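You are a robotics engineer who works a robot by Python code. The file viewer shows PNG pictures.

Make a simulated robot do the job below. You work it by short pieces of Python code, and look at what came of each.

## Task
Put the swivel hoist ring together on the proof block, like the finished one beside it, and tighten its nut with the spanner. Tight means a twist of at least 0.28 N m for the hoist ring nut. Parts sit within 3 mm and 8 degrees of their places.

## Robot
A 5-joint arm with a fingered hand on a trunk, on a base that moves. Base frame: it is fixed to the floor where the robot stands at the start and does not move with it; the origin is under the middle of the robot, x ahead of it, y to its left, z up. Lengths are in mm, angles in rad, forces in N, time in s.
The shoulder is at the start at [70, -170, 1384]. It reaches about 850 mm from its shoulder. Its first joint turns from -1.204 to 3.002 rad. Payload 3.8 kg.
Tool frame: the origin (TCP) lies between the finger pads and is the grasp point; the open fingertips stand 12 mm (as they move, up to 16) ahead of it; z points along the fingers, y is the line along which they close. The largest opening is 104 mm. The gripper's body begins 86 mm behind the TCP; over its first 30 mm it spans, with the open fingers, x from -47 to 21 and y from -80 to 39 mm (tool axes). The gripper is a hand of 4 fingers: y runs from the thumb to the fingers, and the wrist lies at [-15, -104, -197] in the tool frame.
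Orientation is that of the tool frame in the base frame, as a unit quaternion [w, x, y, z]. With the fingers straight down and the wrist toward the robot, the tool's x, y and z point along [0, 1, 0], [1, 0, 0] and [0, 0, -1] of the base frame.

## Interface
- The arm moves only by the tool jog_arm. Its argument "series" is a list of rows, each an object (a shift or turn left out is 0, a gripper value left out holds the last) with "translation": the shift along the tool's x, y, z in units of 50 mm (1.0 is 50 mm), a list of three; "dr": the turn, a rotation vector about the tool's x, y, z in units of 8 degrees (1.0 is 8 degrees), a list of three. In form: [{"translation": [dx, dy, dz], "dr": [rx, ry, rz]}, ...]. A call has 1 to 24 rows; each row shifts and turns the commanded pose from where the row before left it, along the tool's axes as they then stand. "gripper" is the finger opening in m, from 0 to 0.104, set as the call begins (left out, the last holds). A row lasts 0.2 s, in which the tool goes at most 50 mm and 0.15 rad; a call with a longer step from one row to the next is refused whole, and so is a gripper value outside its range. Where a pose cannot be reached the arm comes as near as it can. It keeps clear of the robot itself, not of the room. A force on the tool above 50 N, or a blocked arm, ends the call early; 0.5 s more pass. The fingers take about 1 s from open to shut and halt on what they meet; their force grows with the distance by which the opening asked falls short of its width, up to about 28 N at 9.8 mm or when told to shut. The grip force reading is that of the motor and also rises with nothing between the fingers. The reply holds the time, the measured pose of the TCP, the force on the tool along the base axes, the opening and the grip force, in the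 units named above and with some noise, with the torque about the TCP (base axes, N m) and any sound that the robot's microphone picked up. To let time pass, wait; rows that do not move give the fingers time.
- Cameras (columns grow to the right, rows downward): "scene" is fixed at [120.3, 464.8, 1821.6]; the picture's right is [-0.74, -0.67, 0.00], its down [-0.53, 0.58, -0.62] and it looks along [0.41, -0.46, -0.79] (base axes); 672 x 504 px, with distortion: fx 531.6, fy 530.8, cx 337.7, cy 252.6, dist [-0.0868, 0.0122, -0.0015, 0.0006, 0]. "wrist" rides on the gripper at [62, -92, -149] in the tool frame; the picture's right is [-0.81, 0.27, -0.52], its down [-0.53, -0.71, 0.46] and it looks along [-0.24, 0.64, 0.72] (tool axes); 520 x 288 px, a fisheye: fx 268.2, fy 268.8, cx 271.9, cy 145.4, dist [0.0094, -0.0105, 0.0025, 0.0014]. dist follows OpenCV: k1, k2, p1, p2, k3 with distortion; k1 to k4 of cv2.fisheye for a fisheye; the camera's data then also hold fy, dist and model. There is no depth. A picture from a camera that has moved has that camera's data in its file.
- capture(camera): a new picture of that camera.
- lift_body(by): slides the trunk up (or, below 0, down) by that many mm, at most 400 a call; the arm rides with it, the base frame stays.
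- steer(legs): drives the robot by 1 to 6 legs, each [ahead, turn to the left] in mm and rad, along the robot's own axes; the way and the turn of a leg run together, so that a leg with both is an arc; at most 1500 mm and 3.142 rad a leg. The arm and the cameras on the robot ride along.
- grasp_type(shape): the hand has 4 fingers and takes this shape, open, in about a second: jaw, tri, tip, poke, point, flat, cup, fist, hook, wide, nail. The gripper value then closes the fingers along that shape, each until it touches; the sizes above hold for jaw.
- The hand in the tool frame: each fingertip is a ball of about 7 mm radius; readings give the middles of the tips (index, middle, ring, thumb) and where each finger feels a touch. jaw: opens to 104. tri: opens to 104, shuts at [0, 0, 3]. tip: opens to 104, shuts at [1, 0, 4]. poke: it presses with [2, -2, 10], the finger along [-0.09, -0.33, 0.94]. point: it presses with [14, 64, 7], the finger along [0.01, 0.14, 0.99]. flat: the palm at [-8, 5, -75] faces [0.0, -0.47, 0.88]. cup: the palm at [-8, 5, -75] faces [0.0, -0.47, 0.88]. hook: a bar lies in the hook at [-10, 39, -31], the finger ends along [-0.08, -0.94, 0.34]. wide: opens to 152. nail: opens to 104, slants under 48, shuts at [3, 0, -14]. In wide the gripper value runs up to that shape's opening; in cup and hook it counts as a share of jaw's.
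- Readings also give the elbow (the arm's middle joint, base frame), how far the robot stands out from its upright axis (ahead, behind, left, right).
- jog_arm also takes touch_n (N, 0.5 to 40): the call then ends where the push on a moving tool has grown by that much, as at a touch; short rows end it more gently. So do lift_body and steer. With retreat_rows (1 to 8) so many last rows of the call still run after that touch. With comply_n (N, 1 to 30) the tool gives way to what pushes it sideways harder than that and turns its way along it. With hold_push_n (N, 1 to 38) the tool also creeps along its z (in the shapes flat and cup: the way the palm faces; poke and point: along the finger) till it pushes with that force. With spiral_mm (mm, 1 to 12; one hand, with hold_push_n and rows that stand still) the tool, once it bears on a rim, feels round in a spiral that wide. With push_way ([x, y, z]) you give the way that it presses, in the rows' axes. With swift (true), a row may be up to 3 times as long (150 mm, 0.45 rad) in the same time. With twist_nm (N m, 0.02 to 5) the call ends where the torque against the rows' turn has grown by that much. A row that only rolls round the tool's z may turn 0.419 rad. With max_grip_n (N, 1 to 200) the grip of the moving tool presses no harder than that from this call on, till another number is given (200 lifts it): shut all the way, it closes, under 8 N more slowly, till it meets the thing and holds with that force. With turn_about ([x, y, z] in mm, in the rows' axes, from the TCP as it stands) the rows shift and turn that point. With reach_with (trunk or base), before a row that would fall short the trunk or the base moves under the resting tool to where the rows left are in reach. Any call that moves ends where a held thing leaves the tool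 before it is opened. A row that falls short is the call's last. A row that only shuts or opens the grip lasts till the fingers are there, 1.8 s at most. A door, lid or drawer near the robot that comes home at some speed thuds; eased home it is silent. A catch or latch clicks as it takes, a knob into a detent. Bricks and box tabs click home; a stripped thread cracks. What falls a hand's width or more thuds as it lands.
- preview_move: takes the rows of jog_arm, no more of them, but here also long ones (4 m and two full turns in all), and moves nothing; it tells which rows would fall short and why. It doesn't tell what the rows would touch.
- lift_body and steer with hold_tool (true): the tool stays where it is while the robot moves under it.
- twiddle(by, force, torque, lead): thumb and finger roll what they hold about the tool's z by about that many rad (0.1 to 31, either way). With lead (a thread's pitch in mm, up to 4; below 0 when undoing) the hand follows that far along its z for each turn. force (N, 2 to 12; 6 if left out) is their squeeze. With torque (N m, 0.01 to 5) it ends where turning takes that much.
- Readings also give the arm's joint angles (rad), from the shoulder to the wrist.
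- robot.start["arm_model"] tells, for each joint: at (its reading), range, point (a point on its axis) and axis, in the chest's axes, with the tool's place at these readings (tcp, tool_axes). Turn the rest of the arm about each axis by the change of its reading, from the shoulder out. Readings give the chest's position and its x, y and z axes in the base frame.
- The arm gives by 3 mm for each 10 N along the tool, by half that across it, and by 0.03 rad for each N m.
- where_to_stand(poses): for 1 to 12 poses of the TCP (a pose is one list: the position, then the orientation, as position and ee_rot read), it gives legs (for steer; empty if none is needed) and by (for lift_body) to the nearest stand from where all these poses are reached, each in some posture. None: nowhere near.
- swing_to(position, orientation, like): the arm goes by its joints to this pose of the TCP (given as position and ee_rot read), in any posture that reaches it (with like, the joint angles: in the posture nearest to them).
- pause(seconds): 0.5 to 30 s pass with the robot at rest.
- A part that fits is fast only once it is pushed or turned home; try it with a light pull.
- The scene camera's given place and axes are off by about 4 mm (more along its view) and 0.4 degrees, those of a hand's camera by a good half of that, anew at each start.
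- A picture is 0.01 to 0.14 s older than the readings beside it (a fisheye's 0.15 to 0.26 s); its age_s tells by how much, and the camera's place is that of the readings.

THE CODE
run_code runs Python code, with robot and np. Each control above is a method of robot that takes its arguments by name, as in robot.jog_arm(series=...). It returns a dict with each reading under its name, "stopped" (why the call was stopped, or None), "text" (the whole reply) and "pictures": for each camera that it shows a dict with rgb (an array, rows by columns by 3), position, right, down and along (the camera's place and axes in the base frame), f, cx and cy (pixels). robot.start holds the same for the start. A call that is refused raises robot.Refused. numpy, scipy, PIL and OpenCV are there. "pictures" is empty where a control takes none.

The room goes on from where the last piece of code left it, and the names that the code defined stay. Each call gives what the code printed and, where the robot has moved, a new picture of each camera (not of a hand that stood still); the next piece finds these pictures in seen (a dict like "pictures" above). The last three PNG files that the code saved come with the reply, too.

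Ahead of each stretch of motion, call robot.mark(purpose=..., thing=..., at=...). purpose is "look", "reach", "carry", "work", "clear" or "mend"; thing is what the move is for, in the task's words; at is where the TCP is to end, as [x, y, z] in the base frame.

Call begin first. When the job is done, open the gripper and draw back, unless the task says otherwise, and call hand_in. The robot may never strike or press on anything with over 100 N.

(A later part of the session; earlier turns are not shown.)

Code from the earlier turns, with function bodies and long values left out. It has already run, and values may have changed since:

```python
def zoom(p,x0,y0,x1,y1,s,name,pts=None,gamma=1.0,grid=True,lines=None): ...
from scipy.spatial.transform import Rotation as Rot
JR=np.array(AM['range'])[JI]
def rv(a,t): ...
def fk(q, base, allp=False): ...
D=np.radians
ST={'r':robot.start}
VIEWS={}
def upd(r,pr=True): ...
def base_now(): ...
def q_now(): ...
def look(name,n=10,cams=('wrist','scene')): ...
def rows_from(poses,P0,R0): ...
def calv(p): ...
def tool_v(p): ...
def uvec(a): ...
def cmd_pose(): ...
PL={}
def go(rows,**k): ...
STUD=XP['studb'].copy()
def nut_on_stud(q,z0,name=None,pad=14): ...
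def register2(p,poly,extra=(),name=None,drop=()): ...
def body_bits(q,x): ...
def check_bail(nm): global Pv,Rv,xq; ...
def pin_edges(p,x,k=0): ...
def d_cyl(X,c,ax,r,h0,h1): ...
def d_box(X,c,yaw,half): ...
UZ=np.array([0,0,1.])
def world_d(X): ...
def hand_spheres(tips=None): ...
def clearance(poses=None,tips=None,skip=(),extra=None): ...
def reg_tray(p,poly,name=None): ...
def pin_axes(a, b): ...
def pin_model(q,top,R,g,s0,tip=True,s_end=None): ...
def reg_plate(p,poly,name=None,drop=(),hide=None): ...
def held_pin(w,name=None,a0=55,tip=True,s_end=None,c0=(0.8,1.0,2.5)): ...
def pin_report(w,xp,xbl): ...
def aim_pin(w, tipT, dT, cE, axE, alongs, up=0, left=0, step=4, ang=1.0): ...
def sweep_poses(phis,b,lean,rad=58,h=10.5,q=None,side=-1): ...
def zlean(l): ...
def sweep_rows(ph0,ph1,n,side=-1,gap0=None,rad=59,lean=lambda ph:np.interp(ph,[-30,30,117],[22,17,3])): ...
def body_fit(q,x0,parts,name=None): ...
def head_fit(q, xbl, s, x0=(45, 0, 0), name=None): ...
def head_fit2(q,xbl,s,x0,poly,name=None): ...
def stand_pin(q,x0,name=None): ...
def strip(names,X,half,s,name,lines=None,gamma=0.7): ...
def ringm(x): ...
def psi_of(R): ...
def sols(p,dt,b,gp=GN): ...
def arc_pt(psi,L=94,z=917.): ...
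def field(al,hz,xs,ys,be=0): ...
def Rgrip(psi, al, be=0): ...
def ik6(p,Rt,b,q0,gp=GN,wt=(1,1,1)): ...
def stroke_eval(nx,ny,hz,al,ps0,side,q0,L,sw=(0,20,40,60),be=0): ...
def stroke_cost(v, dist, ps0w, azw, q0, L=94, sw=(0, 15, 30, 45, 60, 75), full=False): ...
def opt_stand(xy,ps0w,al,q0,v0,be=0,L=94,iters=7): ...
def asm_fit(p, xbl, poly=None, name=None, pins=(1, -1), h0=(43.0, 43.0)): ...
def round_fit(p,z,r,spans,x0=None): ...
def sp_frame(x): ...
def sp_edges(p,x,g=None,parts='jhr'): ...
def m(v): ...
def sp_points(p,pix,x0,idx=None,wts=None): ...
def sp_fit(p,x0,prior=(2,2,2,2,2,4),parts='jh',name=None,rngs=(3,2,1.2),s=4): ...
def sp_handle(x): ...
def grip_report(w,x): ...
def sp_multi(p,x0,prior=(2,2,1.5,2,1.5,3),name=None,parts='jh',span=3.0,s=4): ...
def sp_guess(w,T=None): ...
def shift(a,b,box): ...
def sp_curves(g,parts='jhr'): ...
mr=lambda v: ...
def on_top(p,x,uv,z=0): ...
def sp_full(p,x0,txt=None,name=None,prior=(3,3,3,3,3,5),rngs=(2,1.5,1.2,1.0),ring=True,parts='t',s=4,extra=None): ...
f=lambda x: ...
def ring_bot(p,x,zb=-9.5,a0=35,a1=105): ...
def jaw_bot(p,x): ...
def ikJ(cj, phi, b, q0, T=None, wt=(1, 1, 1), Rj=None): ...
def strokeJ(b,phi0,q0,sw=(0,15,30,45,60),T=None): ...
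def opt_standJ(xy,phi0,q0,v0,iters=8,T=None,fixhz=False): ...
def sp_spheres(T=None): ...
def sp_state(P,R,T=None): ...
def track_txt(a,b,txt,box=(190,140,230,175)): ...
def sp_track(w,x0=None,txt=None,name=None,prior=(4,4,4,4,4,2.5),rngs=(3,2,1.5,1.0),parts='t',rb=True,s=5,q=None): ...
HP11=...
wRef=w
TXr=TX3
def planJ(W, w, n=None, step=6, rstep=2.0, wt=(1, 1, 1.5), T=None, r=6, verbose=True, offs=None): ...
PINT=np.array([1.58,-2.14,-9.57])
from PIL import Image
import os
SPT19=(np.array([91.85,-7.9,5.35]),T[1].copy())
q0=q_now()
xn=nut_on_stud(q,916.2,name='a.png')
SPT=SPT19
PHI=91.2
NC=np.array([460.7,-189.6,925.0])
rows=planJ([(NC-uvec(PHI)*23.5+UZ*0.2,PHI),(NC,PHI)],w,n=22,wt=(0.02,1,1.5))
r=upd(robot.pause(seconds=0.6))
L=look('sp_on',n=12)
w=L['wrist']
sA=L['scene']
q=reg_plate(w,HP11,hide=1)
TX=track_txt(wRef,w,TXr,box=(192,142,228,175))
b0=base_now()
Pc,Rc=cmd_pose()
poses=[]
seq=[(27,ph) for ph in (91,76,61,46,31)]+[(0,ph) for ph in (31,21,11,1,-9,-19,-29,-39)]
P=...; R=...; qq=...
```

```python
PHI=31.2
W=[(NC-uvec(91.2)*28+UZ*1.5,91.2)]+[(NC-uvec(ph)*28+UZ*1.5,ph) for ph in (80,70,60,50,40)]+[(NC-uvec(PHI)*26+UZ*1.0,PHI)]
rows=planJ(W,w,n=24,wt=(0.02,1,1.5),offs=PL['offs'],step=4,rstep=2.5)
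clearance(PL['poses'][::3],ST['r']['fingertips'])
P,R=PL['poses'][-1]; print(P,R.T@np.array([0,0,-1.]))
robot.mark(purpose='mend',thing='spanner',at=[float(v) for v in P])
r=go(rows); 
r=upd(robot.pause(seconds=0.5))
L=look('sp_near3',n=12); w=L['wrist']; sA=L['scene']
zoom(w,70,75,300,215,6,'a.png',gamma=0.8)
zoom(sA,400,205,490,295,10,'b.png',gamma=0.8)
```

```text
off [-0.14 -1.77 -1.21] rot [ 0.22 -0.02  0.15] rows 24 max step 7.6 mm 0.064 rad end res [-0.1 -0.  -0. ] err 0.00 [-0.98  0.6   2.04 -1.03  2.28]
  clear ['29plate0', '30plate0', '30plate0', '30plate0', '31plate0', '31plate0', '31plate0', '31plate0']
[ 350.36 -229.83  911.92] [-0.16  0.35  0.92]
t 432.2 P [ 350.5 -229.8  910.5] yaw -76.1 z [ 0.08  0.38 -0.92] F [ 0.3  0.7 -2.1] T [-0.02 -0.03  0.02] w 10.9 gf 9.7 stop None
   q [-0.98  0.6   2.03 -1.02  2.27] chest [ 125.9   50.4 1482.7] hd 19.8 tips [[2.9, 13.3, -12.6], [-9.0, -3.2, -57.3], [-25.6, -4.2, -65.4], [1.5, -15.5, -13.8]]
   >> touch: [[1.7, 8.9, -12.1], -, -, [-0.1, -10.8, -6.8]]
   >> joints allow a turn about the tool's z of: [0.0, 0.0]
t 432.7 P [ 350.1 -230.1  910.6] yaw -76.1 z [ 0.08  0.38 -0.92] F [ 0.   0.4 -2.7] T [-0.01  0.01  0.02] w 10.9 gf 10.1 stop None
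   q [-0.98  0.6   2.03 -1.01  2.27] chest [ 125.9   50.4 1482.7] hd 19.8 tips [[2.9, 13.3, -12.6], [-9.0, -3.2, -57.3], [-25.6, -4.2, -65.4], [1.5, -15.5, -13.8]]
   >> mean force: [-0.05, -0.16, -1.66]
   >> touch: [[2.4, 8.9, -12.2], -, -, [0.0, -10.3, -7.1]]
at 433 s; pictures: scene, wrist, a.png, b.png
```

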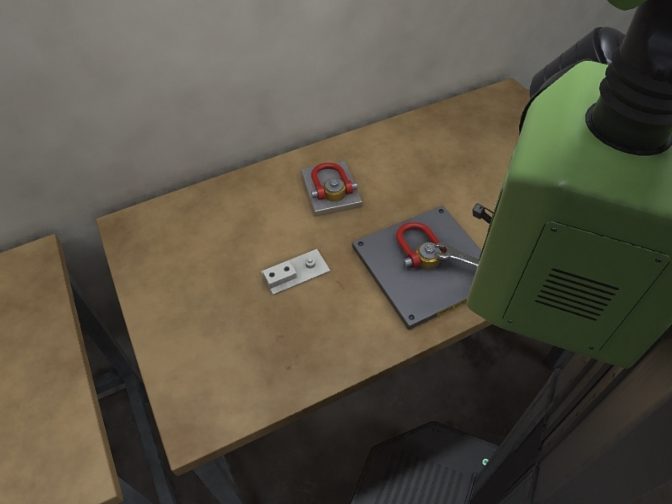

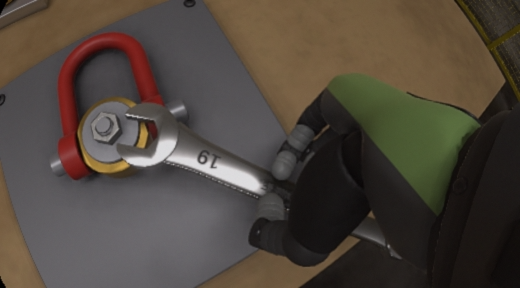

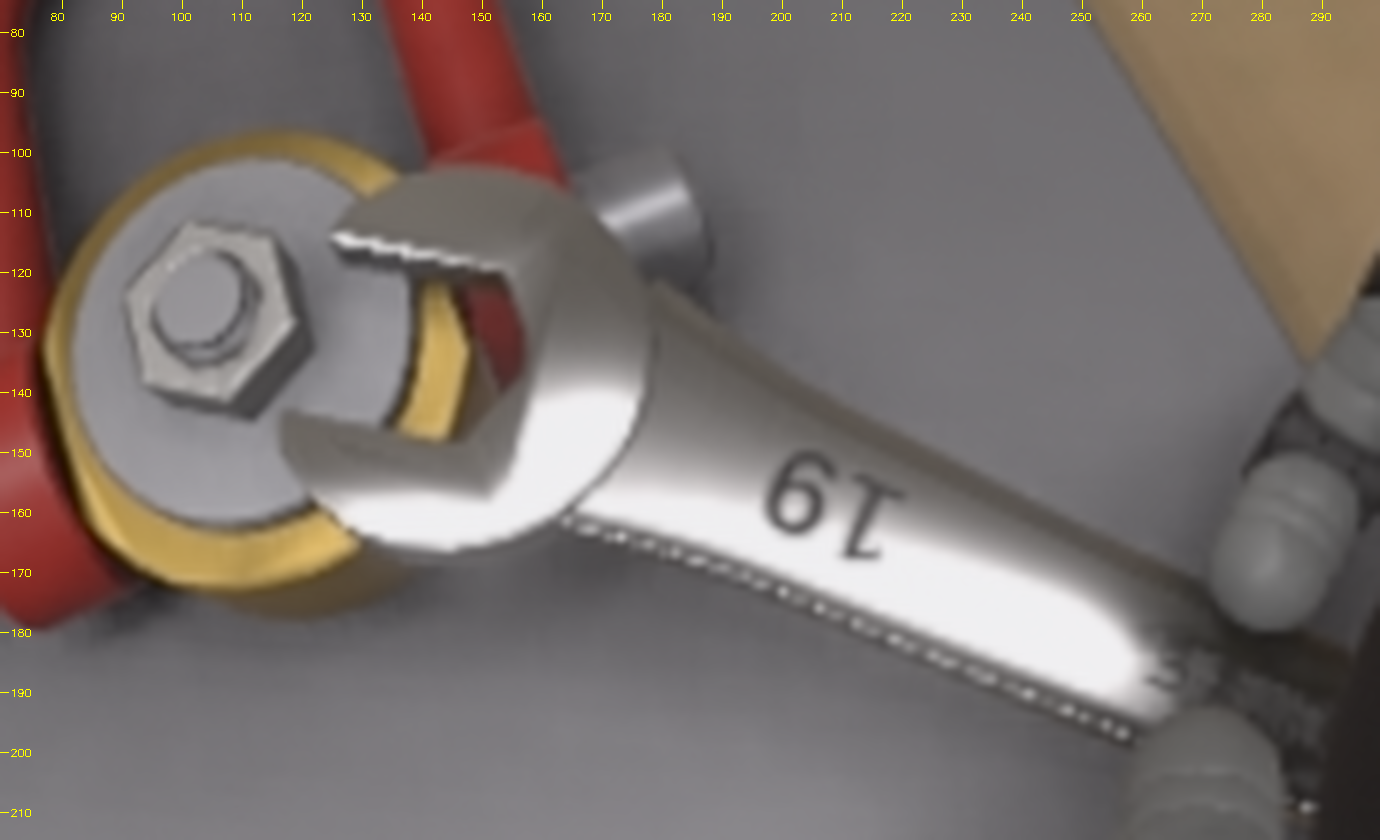

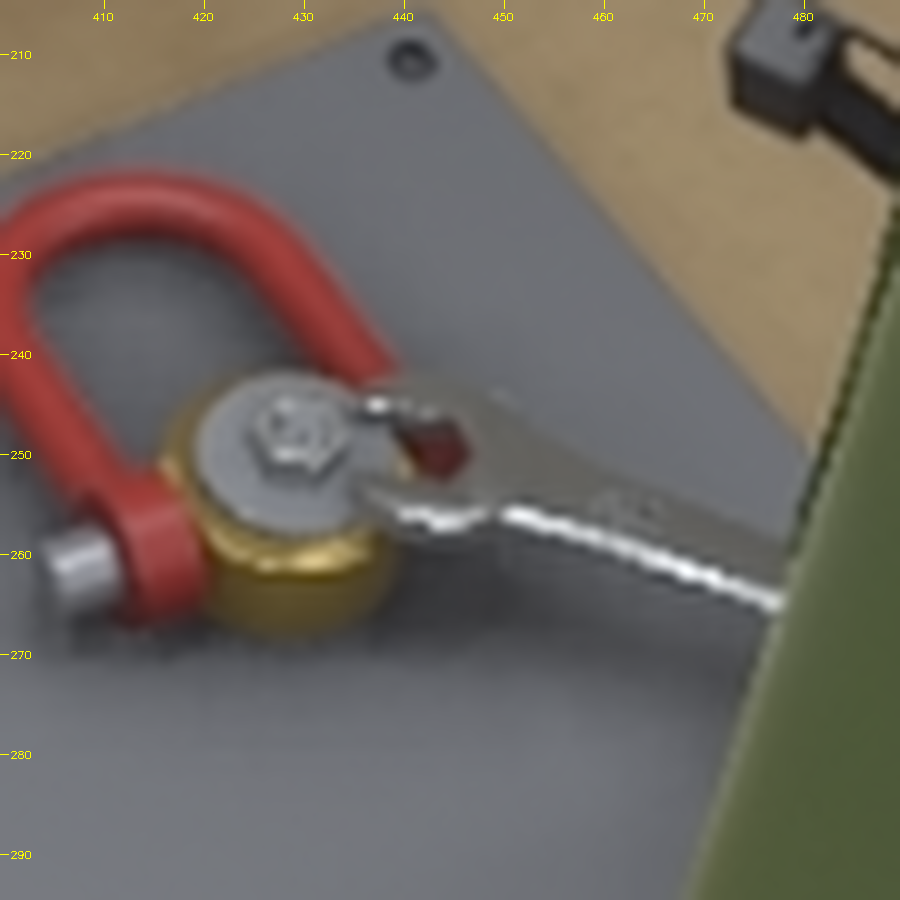

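```python
q=reg_plate(w,HP11,hide=1)
TX=track_txt(wRef,w,TXr,box=(192,142,228,175))
x,T=sp_track(w,sp_guess(w),txt=TX,prior=(4,4,4,4,4,8),parts='j',q=q,rngs=(1.5,1.2,1.0),name='a.png')
x2,T2=sp_track(w,sp_guess(w),txt=TX,prior=(4,4,4,4,4,8),parts='t',q=q,rngs=(1.5,1.2,1.0))
xn=nut_on_stud(q,916.2,name='b.png'); print(xn)
d=x[:3]-np.r_[STUD[:2]+xn[2:4],xn[0]+9.3]; print('along',d@uvec(PHI),'left',d@uvec(PHI+90),'up',d[2])
```

```text
fit [-0.05 -0.08 -0.82  1.53  0.25 -1.57] rms 0.28 px n 56
txt 0.88 0.89 [0.33 0.97]
full [ 437.83 -203.48  925.56   31.88   -1.99    4.43] rms 0.28
in tool [91.85 -8.24  4.14] dt [-0.16  0.27  0.95] | world yaw/pitch/roll [31.9 -0.8  4.8]
full [ 437.94 -203.59  925.12   31.84   -1.9     5.66] rms 0.30
in tool [91.87 -7.96  4.51] dt [-0.17  0.25  0.95] | world yaw/pitch/roll [31.8 -0.4  6. ]
[(np.float32(11.8), [915.7, 1.1, 0.0, 1.2]), (np.float32(11.8), [915.7, 1.1, 0.0, 1.2]), (np.float32(11.8), [915.7, 61.0, 0.0, 1.2]), (np.float32(6.0), [916.5, 34.8, -0.0, 0.5])]
[915.7    1.13   0.01   1.22]
along -27.298772085661447 left -0.6491638097056156 up 0.5564111169065882
at 433 s; pictures: a.png, b.png
```

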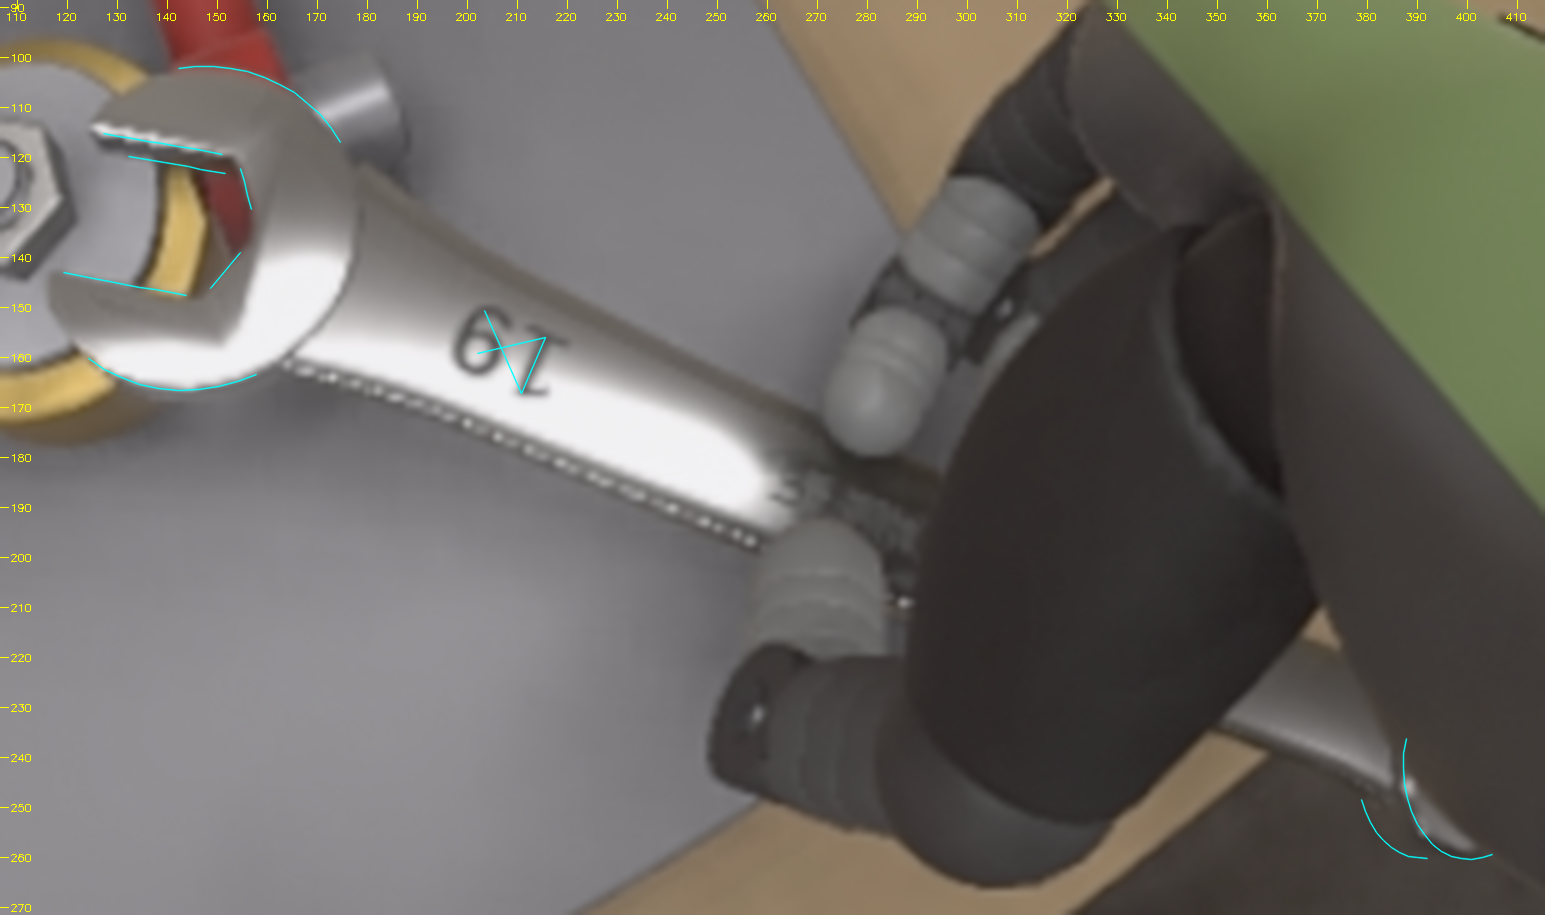

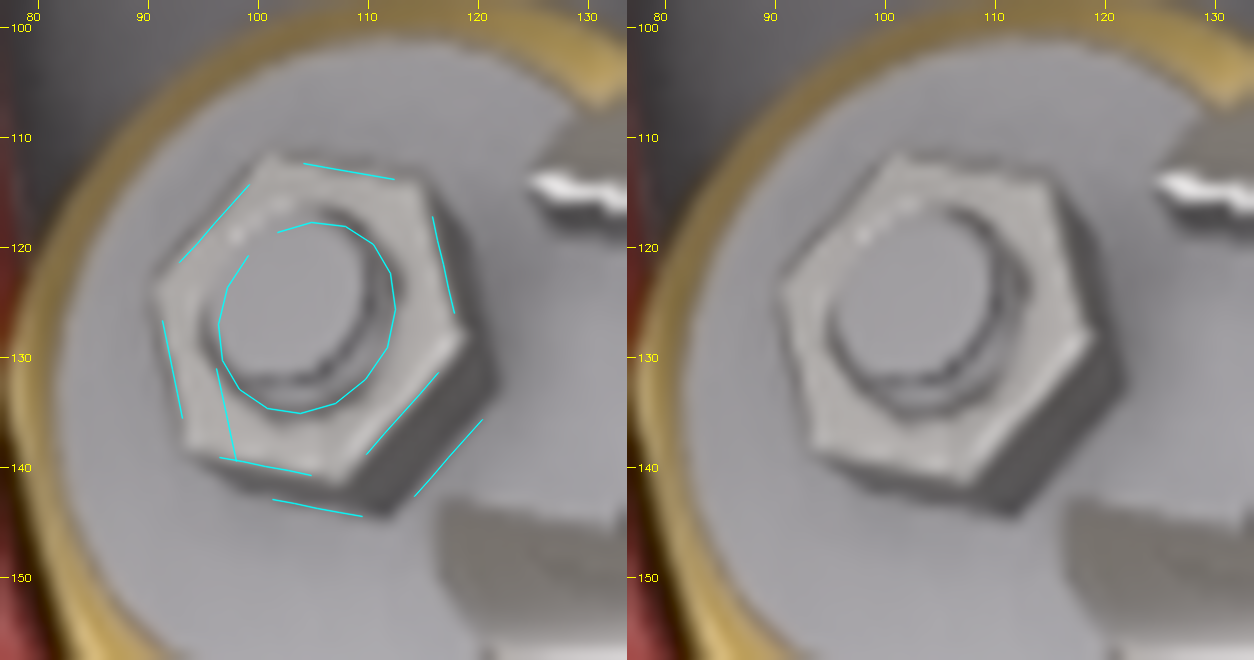

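```python
Rm=Rot.from_matrix([T[1],T2[1],SPT19[1]]).mean().as_matrix(); SPT=((T[0]+T2[0]+SPT19[0])/3,Rm)
Pv,Rv=tool_v(w); print(sp_state(Pv,Rv))
NC=np.array([460.8,-189.0,925.2]); PHI=31.2
rows=planJ([(NC-uvec(PHI)*23.0,PHI),(NC+uvec(PHI)*0.3,PHI)],w,n=20,wt=(0.02,1,1.5))
P,R=PL['poses'][-1]; print(P,R.T@np.array([0,0,-1.]))
robot.mark(purpose='carry',thing='spanner',at=[float(v) for v in P])
r=go(rows,touch_n=3.5)
r=upd(robot.pause(seconds=0.5))
L=look('sp_on2',n=12); w=L['wrist']; sA=L['scene']
zoom(w,90,85,300,215,7,'a.png',gamma=0.8)
zoom(sA,400,205,490,295,10,'b.png',gamma=0.8)
```

```text
(array([ 437.93, -203.47,  925.  ]), np.float64(31.810136621439558), np.float64(-0.472196321175595), np.float64(3.6030439156276515))
off [ 0.25 -1.65  0.37] rot [ 0.    0.06 -0.3 ] rows 20 max step 1.8 mm 0.008 rad end res [2.1 0.  0. ] err 0.00 [-0.89  0.55  2.06 -1.15  2.21]
[ 373.06 -214.81  913.55] [-0.15  0.33  0.93]
t 434.9 P [ 353.8 -226.   913. ] yaw -77.5 z [ 0.08  0.36 -0.93] F [-2.8 -0.6 -2.1] T [ 0.02 -0.03  0.  ] w 10.9 gf 9.4 stop stopped in row 9: the force on the tool changed by as much as was asked; the commanded pose now lies on the row's line, as far along as the tool got
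   q [-0.95  0.58  2.05 -1.1   2.25] chest [ 125.3   50.2 1482.7] hd 19.8 tips [[2.9, 13.3, -12.6], [-9.0, -3.2, -57.3], [-25.6, -4.2, -65.4], [1.5, -15.5, -13.8]]
   >> touch: [[1.7, 9.4, -12.3], -, -, [-0.5, -10.1, -7.1]]
   >> joints allow a turn about the tool's z of: [0.0, 0.0]
   >> stopped in row 9: the force on the tool changed by as much as was asked; the commanded pose now lies on the row's line, as far along as the tool got
t 435.4 P [ 353.9 -226.   913. ] yaw -77.5 z [ 0.08  0.36 -0.93] F [-2.6 -1.1 -0.9] T [ 0.01 -0.05  0.  ] w 10.9 gf 9.4 stop None
   q [-0.95  0.58  2.05 -1.1   2.25] chest [ 125.3   50.2 1482.7] hd 19.8 tips [[2.9, 13.3, -12.6], [-9.0, -3.2, -57.3], [-25.6, -4.2, -65.4], [1.5, -15.5, -13.8]]
   >> mean force: [-2.24, -0.73, -1.76]
   >> touch: [[1.8, 9.3, -11.3], -, -, [-0.7, -9.5, -7.7]]
at 435 s; pictures: scene, wrist, a.png, b.png
```

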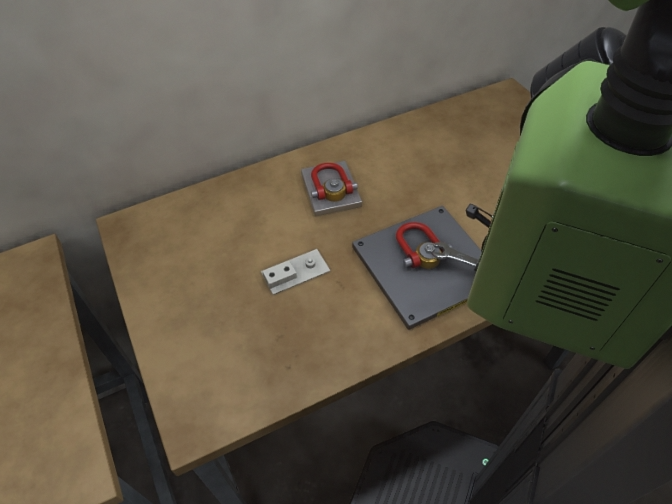

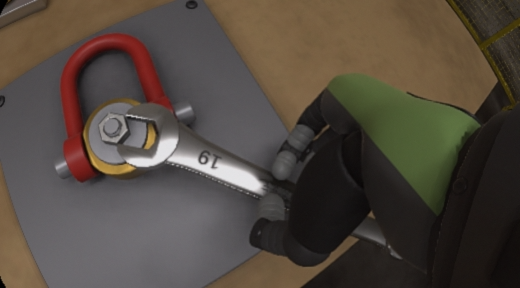

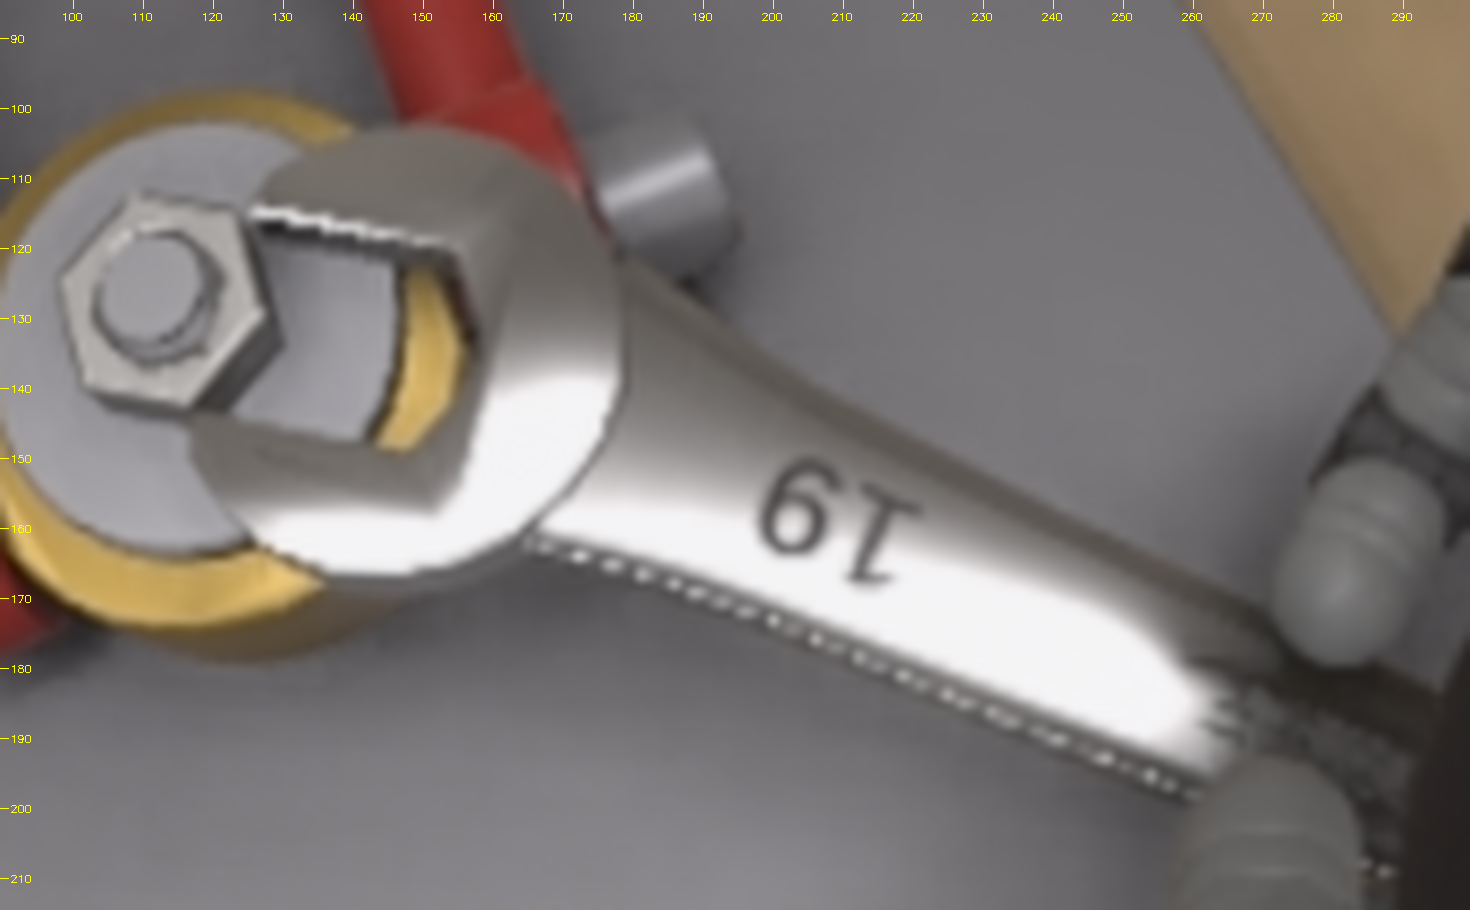

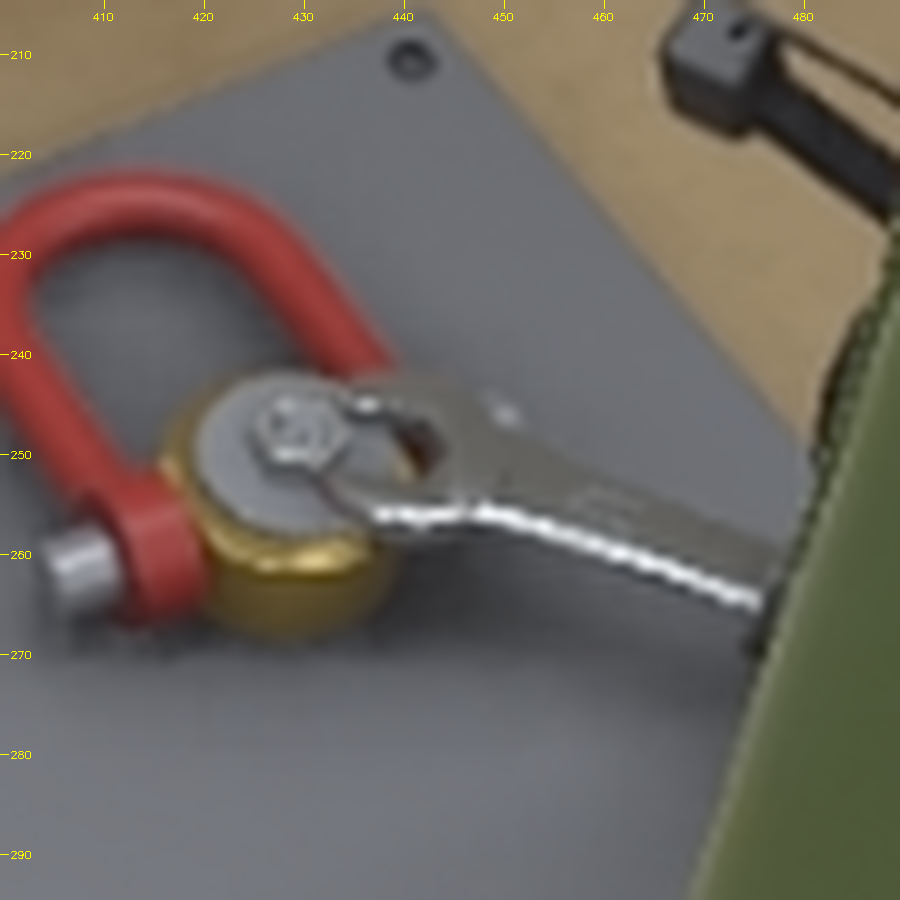

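```python
q=reg_plate(w,HP11,hide=1)
TX=track_txt(wRef,w,TXr,box=(192,142,228,175))
x,T=sp_track(w,sp_guess(w),txt=TX,prior=(4,4,4,4,4,8),parts='j',q=q,rngs=(1.5,1.2,1.0))
xn=nut_on_stud(q,916.2); print(xn)
d=x[:3]-np.r_[STUD[:2]+xn[2:4],xn[0]+9.3]; print('along',d@uvec(PHI),'left',d@uvec(PHI+90),'up',d[2])
L=look('sp_on2b',n=40,cams=('wrist',)); w=L['wrist']
zoom(w,92,102,162,157,20,'a.png',gamma=0.8)
```

```text
fit [-0.3  -0.11 -2.08  1.99 -0.04 -1.31] rms 0.36 px n 55
txt 0.87 0.88 [1.12 1.28]
full [ 442.13 -200.09  925.83   31.09   -0.37    2.98] rms 0.31
in tool [91.23 -8.25  4.13] dt [-0.16  0.29  0.95] | world yaw/pitch/roll [31.1  0.4  3. ]
[(np.float32(12.4), [915.5, 1.2, 0.0, 1.0]), (np.float32(12.1), [915.5, 1.8, 0.0, 1.0]), (np.float32(12.1), [915.6, 61.3, 0.0, 1.0]), (np.float32(7.8), [916.3, 31.3, -0.0, 0.4])]
[915.53   1.19   0.03   1.04]
along -21.791883681262718 left 0.19031624767399222 up 0.9991384535109091
at 435 s; pictures: a.png
```

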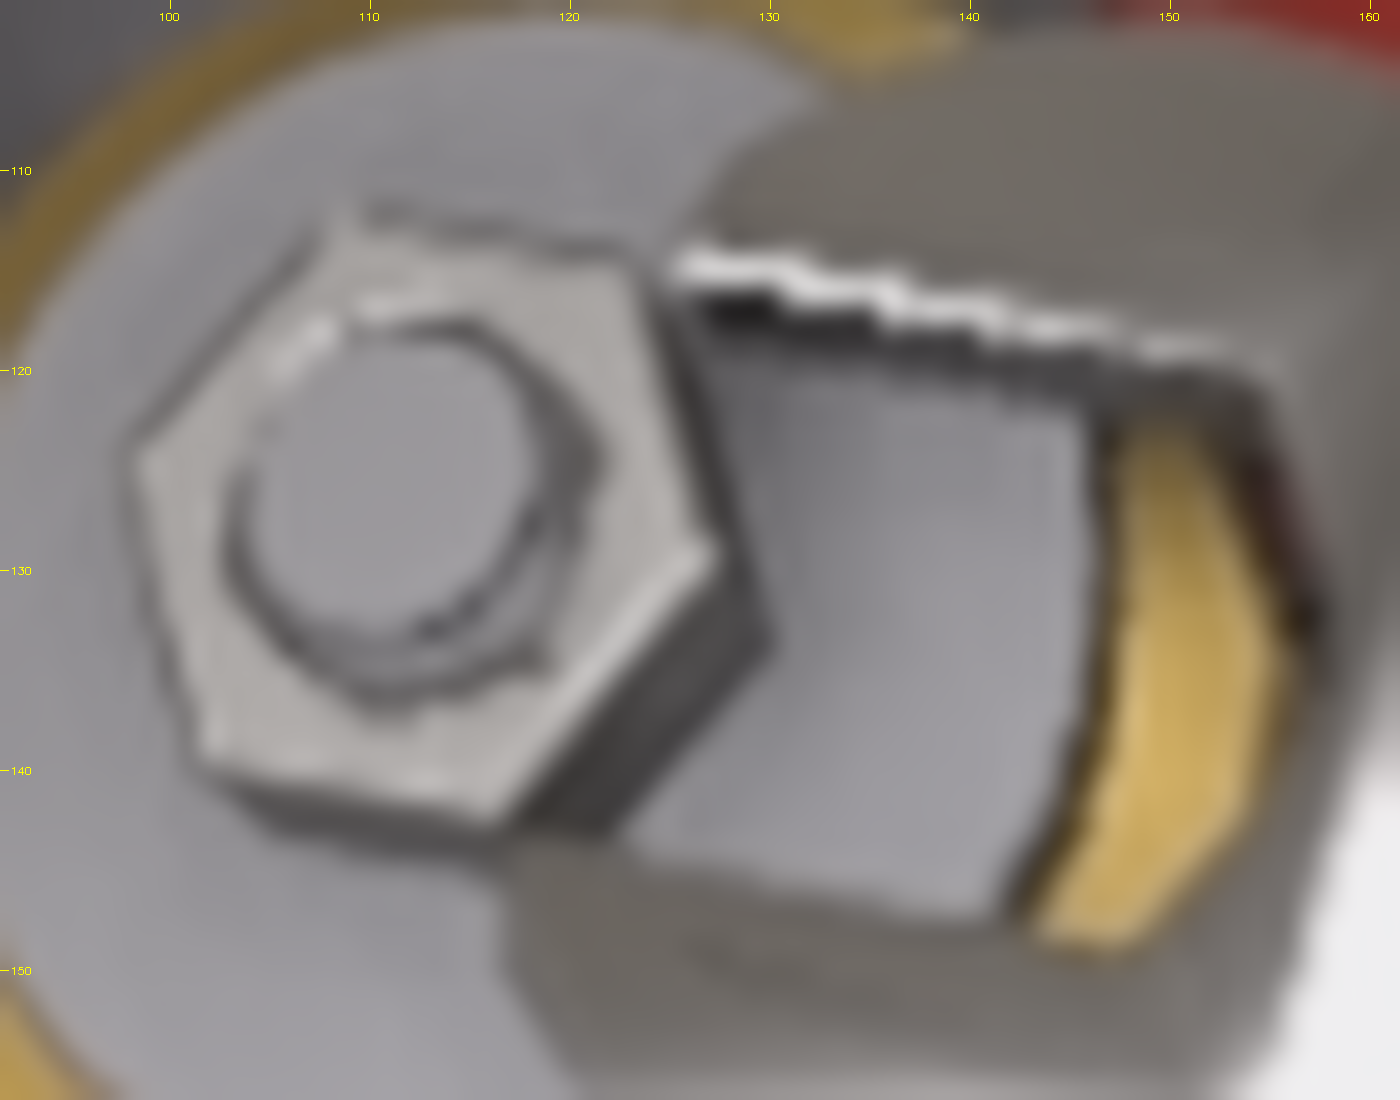

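```python
def NF(a,l,z=0): return NC+uvec(PHI)*a+uvec(PHI+90)*l+UZ*z
NC=np.array([460.8,-189.0,925.2])
OFFS=PL['offs']
rows=planJ([(NF(-23.8,0.3,0.6),PHI-0.5),(NF(-24.2,3.1,1.0),PHI-7)],w,n=7,wt=(0.02,1,1.5),offs=OFFS,step=1.0,rstep=1.5)
P,R=PL['poses'][-1]; print(P)
robot.mark(purpose='mend',thing='spanner',at=[float(v) for v in P])
r=go(rows)
r=upd(robot.pause(seconds=0.5))
L=look('sp_ang',n=30,cams=('wrist',)); w=L['wrist']
q=reg_plate(w,HP11,hide=1)
TX=track_txt(wRef,w,TXr,box=(192,142,228,175))
x,T=sp_track(w,sp_guess(w),txt=TX,prior=(4,4,4,4,4,8),parts='j',q=q,rngs=(1.5,1.2,1.0))
xn=nut_on_stud(q,916.2); print(xn)
d=x[:3]-np.r_[STUD[:2]+xn[2:4],xn[0]+9.3]; print('along',d@uvec(PHI),'left',d@uvec(PHI+90),'up',d[2])
zoom(w,92,102,162,157,20,'a.png',gamma=0.8)
```

```text
off [ 0.25 -1.65  0.37] rot [ 0.    0.06 -0.3 ] rows 7 max step 4.5 mm 0.039 rad end res [3.7 0.  0. ] err 0.00 [-0.94  0.53  2.08 -1.17  2.32]
[ 348.06 -213.62  915.23]
t 437.4 P [ 347.1 -213.6  915.2] yaw -84.4 z [ 0.11  0.36 -0.93] F [ 0.2 -0.9 -1.8] T [-0.02 -0.01  0.  ] w 10.2 gf 9.8 stop None
   q [-0.94  0.53  2.08 -1.16  2.32] chest [ 125.8   50.3 1482.7] hd 19.8 tips [[3.4, 13.2, -12.3], [-9.0, -3.2, -57.3], [-25.6, -4.2, -65.4], [0.7, -15.1, -15.8]]
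   >> touch: [[2.7, 9.3, -9.5], -, -, [-0.8, -10.0, -7.0]]
   >> joints allow a turn about the tool's z of: [0.0, 0.0]
t 437.9 P [ 347.3 -213.5  915.2] yaw -84.4 z [ 0.11  0.36 -0.93] F [-0.3  0.1 -2.4] T [ 0.01  0.01 -0.05] w 10.2 gf 9.3 stop None
   q [-0.94  0.53  2.08 -1.16  2.32] chest [ 125.8   50.3 1482.7] hd 19.8 tips [[3.4, 13.2, -12.3], [-9.0, -3.2, -57.3], [-25.6, -4.2, -65.4], [0.7, -15.1, -15.8]]
   >> mean force: [-0.61, -0.19, -1.56]
   >> touch: [[2.2, 9.0, -9.6], -, -, [-0.5, -9.3, -6.6]]
fit [ 0.04  0.16 -1.21  0.56 -0.06 -0.76] rms 0.22 px n 48
txt 0.91 0.95 [0.72 3.62]
full [ 436.34 -196.95  927.44   25.53    1.65   -3.63] rms 0.33
in tool [ 90.54 -10.5    5.02] dt [-0.14  0.42  0.9 ] | world yaw/pitch/roll [25.5  0.7 -3.9]
[(np.float32(12.1), [915.3, 1.5, 0.0, 0.8]), (np.float32(10.8), [915.3, 1.5, 0.0, 0.8]), (np.float32(10.8), [915.3, 61.4, 0.0, 0.8]), (np.float32(5.4), [915.5, 21.0, -0.0, 0.4])]
[915.29   1.46   0.04   0.82]
along -25.00981473795499 left 6.065859804722556 up 2.84939115197335
at 438 s; pictures: scene, wrist, a.png
```

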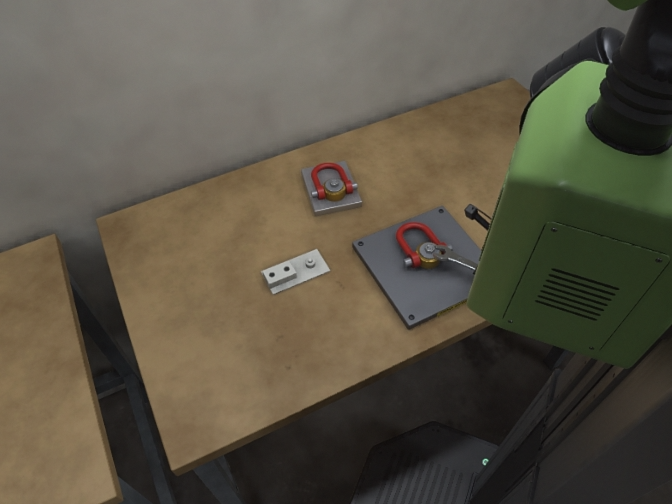

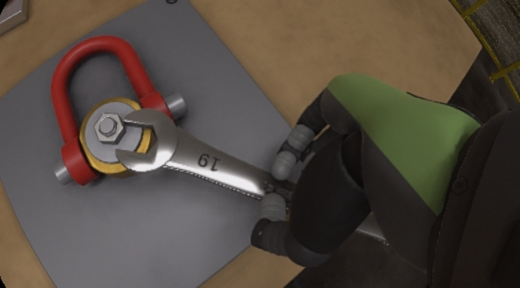

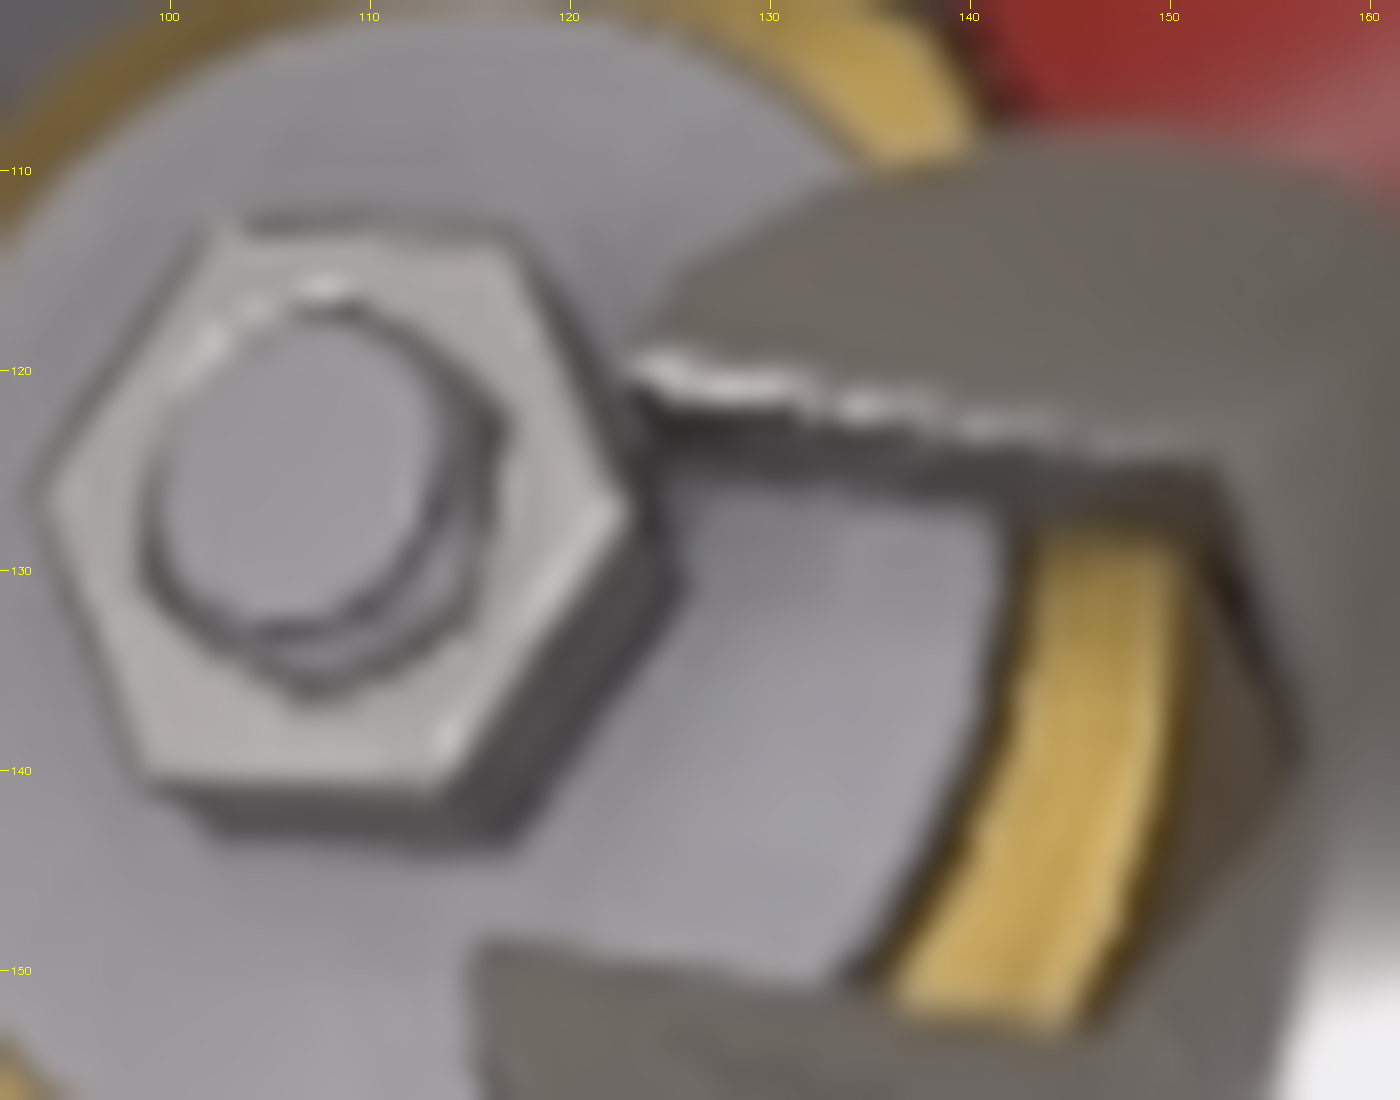

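```python
for rl in (-4,0,4,8,12,16):
    xx=np.array([436.3,-197,926.5,25.5,-rl*0.26,rl]); print('roll',rl)
    xr,Tr=sp_track(w,xx,txt=TX,prior=(4,4,4,4,4,0.05),parts='jt',q=q,rngs=(2.5,1.5,1.2,1.0))
ims=[]
for k in ['sp_carry','sp_over','sp_near2','sp_near3','sp_on2b','sp_ang']:
    v=VIEWS[k]; v=v['wrist'] if 'wrist' in v else v
    zoom(v,110,95,310,225,4,'_z.png',gamma=0.7); ims.append(np.array(Image.open('_z.png')))
os.remove('_z.png')
Image.fromarray(np.vstack([np.hstack(ims[:2]),np.hstack(ims[2:4]),np.hstack(ims[4:])])).save('a.png')
```

```text
roll -4
full [ 436.43 -196.87  927.28   25.57    1.93   -4.  ] rms 0.36
in tool [ 90.61 -10.51   5.22] dt [-0.14  0.42  0.89] | world yaw/pitch/roll [25.6  0.9 -4.4]
roll 0
full [ 436.25 -196.56  928.9    26.     -0.37   -0.  ] rms 0.44
in tool [ 90.67 -11.39   3.81] dt [-0.13  0.35  0.93] | world yaw/pitch/roll [26.  -0.4  0.1]
roll 4
full [ 437.69 -196.89  922.21   25.57    2.74    4.  ] rms 0.77
in tool [91.16 -8.59 10.05] dt [-0.21  0.3   0.93] | world yaw/pitch/roll [25.6  3.7  3.2]
roll 8
full [ 436.68 -196.57  925.74   26.2    -0.41    8.  ] rms 0.38
in tool [ 90.66 -10.23   6.78] dt [-0.19  0.22  0.96] | world yaw/pitch/roll [26.2  1.6  7.9]
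roll 12
full [ 435.96 -196.33  928.59   26.26   -2.11   12.  ] rms 0.38
in tool [ 90.35 -11.52   4.15] dt [-0.18  0.15  0.97] | world yaw/pitch/roll [26.3  0.9 12.1]
roll 16
full [ 436.08 -197.14  929.03   25.09   -4.48   16.  ] rms 0.52
in tool [ 90.49 -10.91   3.46] dt [-0.17  0.07  0.98] | world yaw/pitch/roll [25.1 -0.4 16.6]
at 438 s; pictures: a.png
```

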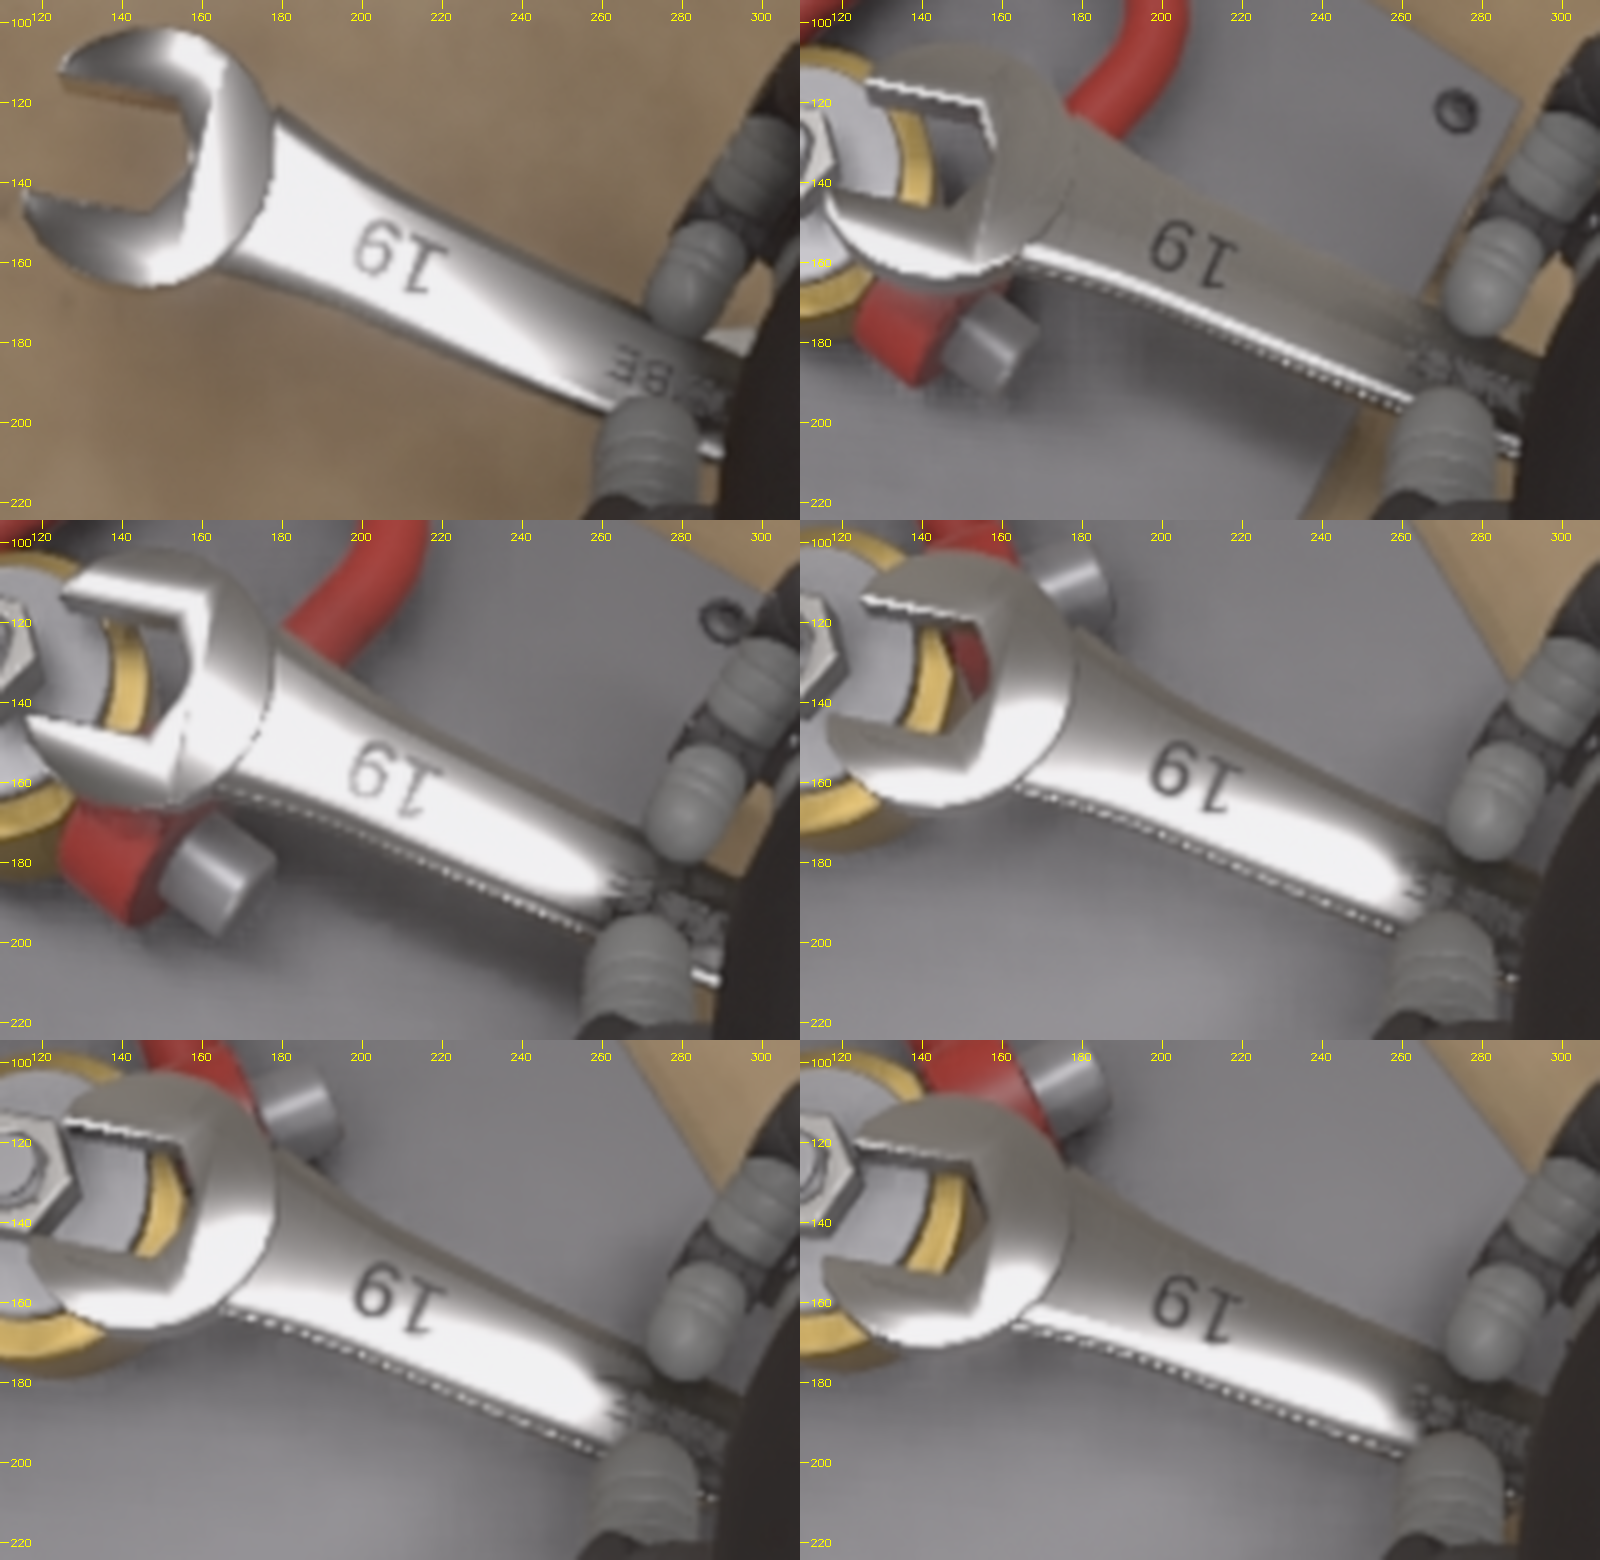

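```python
xr,Tr=sp_track(w,np.array([436.4,-196.5,927.0,26.2,-1.2,9.5]),txt=TX,prior=(4,4,0.5,4,4,0.3),parts='jt',q=q,rngs=(1.2,1.0))
SPT=Tr
d=xr[:3]-NC; print(d@uvec(PHI),d@uvec(PHI+90),d[2])
W=[(NF(-24.2,2.6,1.0),PHI-7),(NF(-20.5,2.3,1.0),PHI-7),(NF(-17.8,1.0,1.0),PHI-5),(NF(-14,-0.3,0.8),PHI-1.5),(NF(-10,-0.5,0.5),PHI),(NF(0.3,-0.5,0.0),PHI)]
rows=planJ(W,w,n=24,wt=(0.02,1,1.5),step=1.0,rstep=1.0)
P,R=PL['poses'][-1]; print(P)
robot.mark(purpose='carry',thing='spanner',at=[float(v) for v in P])
r=go(rows,touch_n=5)
r=upd(robot.pause(seconds=0.5))
L=look('sp_on3',n=30,cams=('wrist',)); w=L['wrist']
zoom(w,92,92,192,172,14,'a.png',gamma=0.8)
```

```text
full [ 436.35 -196.48  926.97   26.3    -1.38    9.52] rms 0.31
in tool [ 90.51 -10.78   5.64] dt [-0.18  0.19  0.96] | world yaw/pitch/roll [26.3  1.   9.6]
-24.78708293484826 6.269978083262429 1.7701777593800898
off [ 0.69 -0.95 -1.07] rot [-0.08 -0.08 -0.22] rows 24 max step 2.7 mm 0.024 rad end res [7.6 0.  0. ] err 0.00 [-0.86  0.54  2.06 -1.22  2.21]
[ 374.43 -214.13  914.22]
t 440.6 P [ 353.  -216.3  916.8] yaw -85.2 z [ 0.1   0.33 -0.94] F [-3.5 -1.  -1.1] T [-0.02 -0.07 -0.04] w 10.8 gf 9.7 stop stopped in row 11: the force on the tool changed by as much as was asked; the commanded pose now lies on the row's line, as far along as the tool got
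   q [-0.91  0.52  2.08 -1.23  2.3 ] chest [ 124.9   50.7 1484.2] hd 19.8 tips [[3.9, 12.9, -12.2], [-9.0, -3.2, -57.3], [-25.6, -4.2, -65.4], [0.7, -15.1, -15.8]]
   >> touch: [[2.9, 9.5, -11.1], -, -, [-0.6, -9.9, -7.2]]
   >> joints allow a turn about the tool's z of: [0.0, 0.0]
   >> stopped in row 11: the force on the tool changed by as much as was asked; the commanded pose now lies on the row's line, as far along as the tool got
t 441.1 P [ 353.1 -215.9  916.6] yaw -84.6 z [ 0.1   0.34 -0.94] F [-5.5 -0.2 -1.4] T [ 0.01  0.   -0.05] w 10.9 gf 9.6 stop None
   q [-0.91  0.52  2.08 -1.22  2.29] chest [ 124.4   50.5 1484.2] hd 19.8 tips [[3.9, 12.9, -12.2], [-9.0, -3.2, -57.3], [-25.6, -4.2, -65.4], [0.7, -15.1, -15.8]]
   >> mean force: [-3.79, -1.2, -1.87]
   >> touch: [[3.5, 8.8, -10.2], -, -, [-0.9, -10.0, -7.2]]
at 441 s; pictures: scene, wrist, a.png
```

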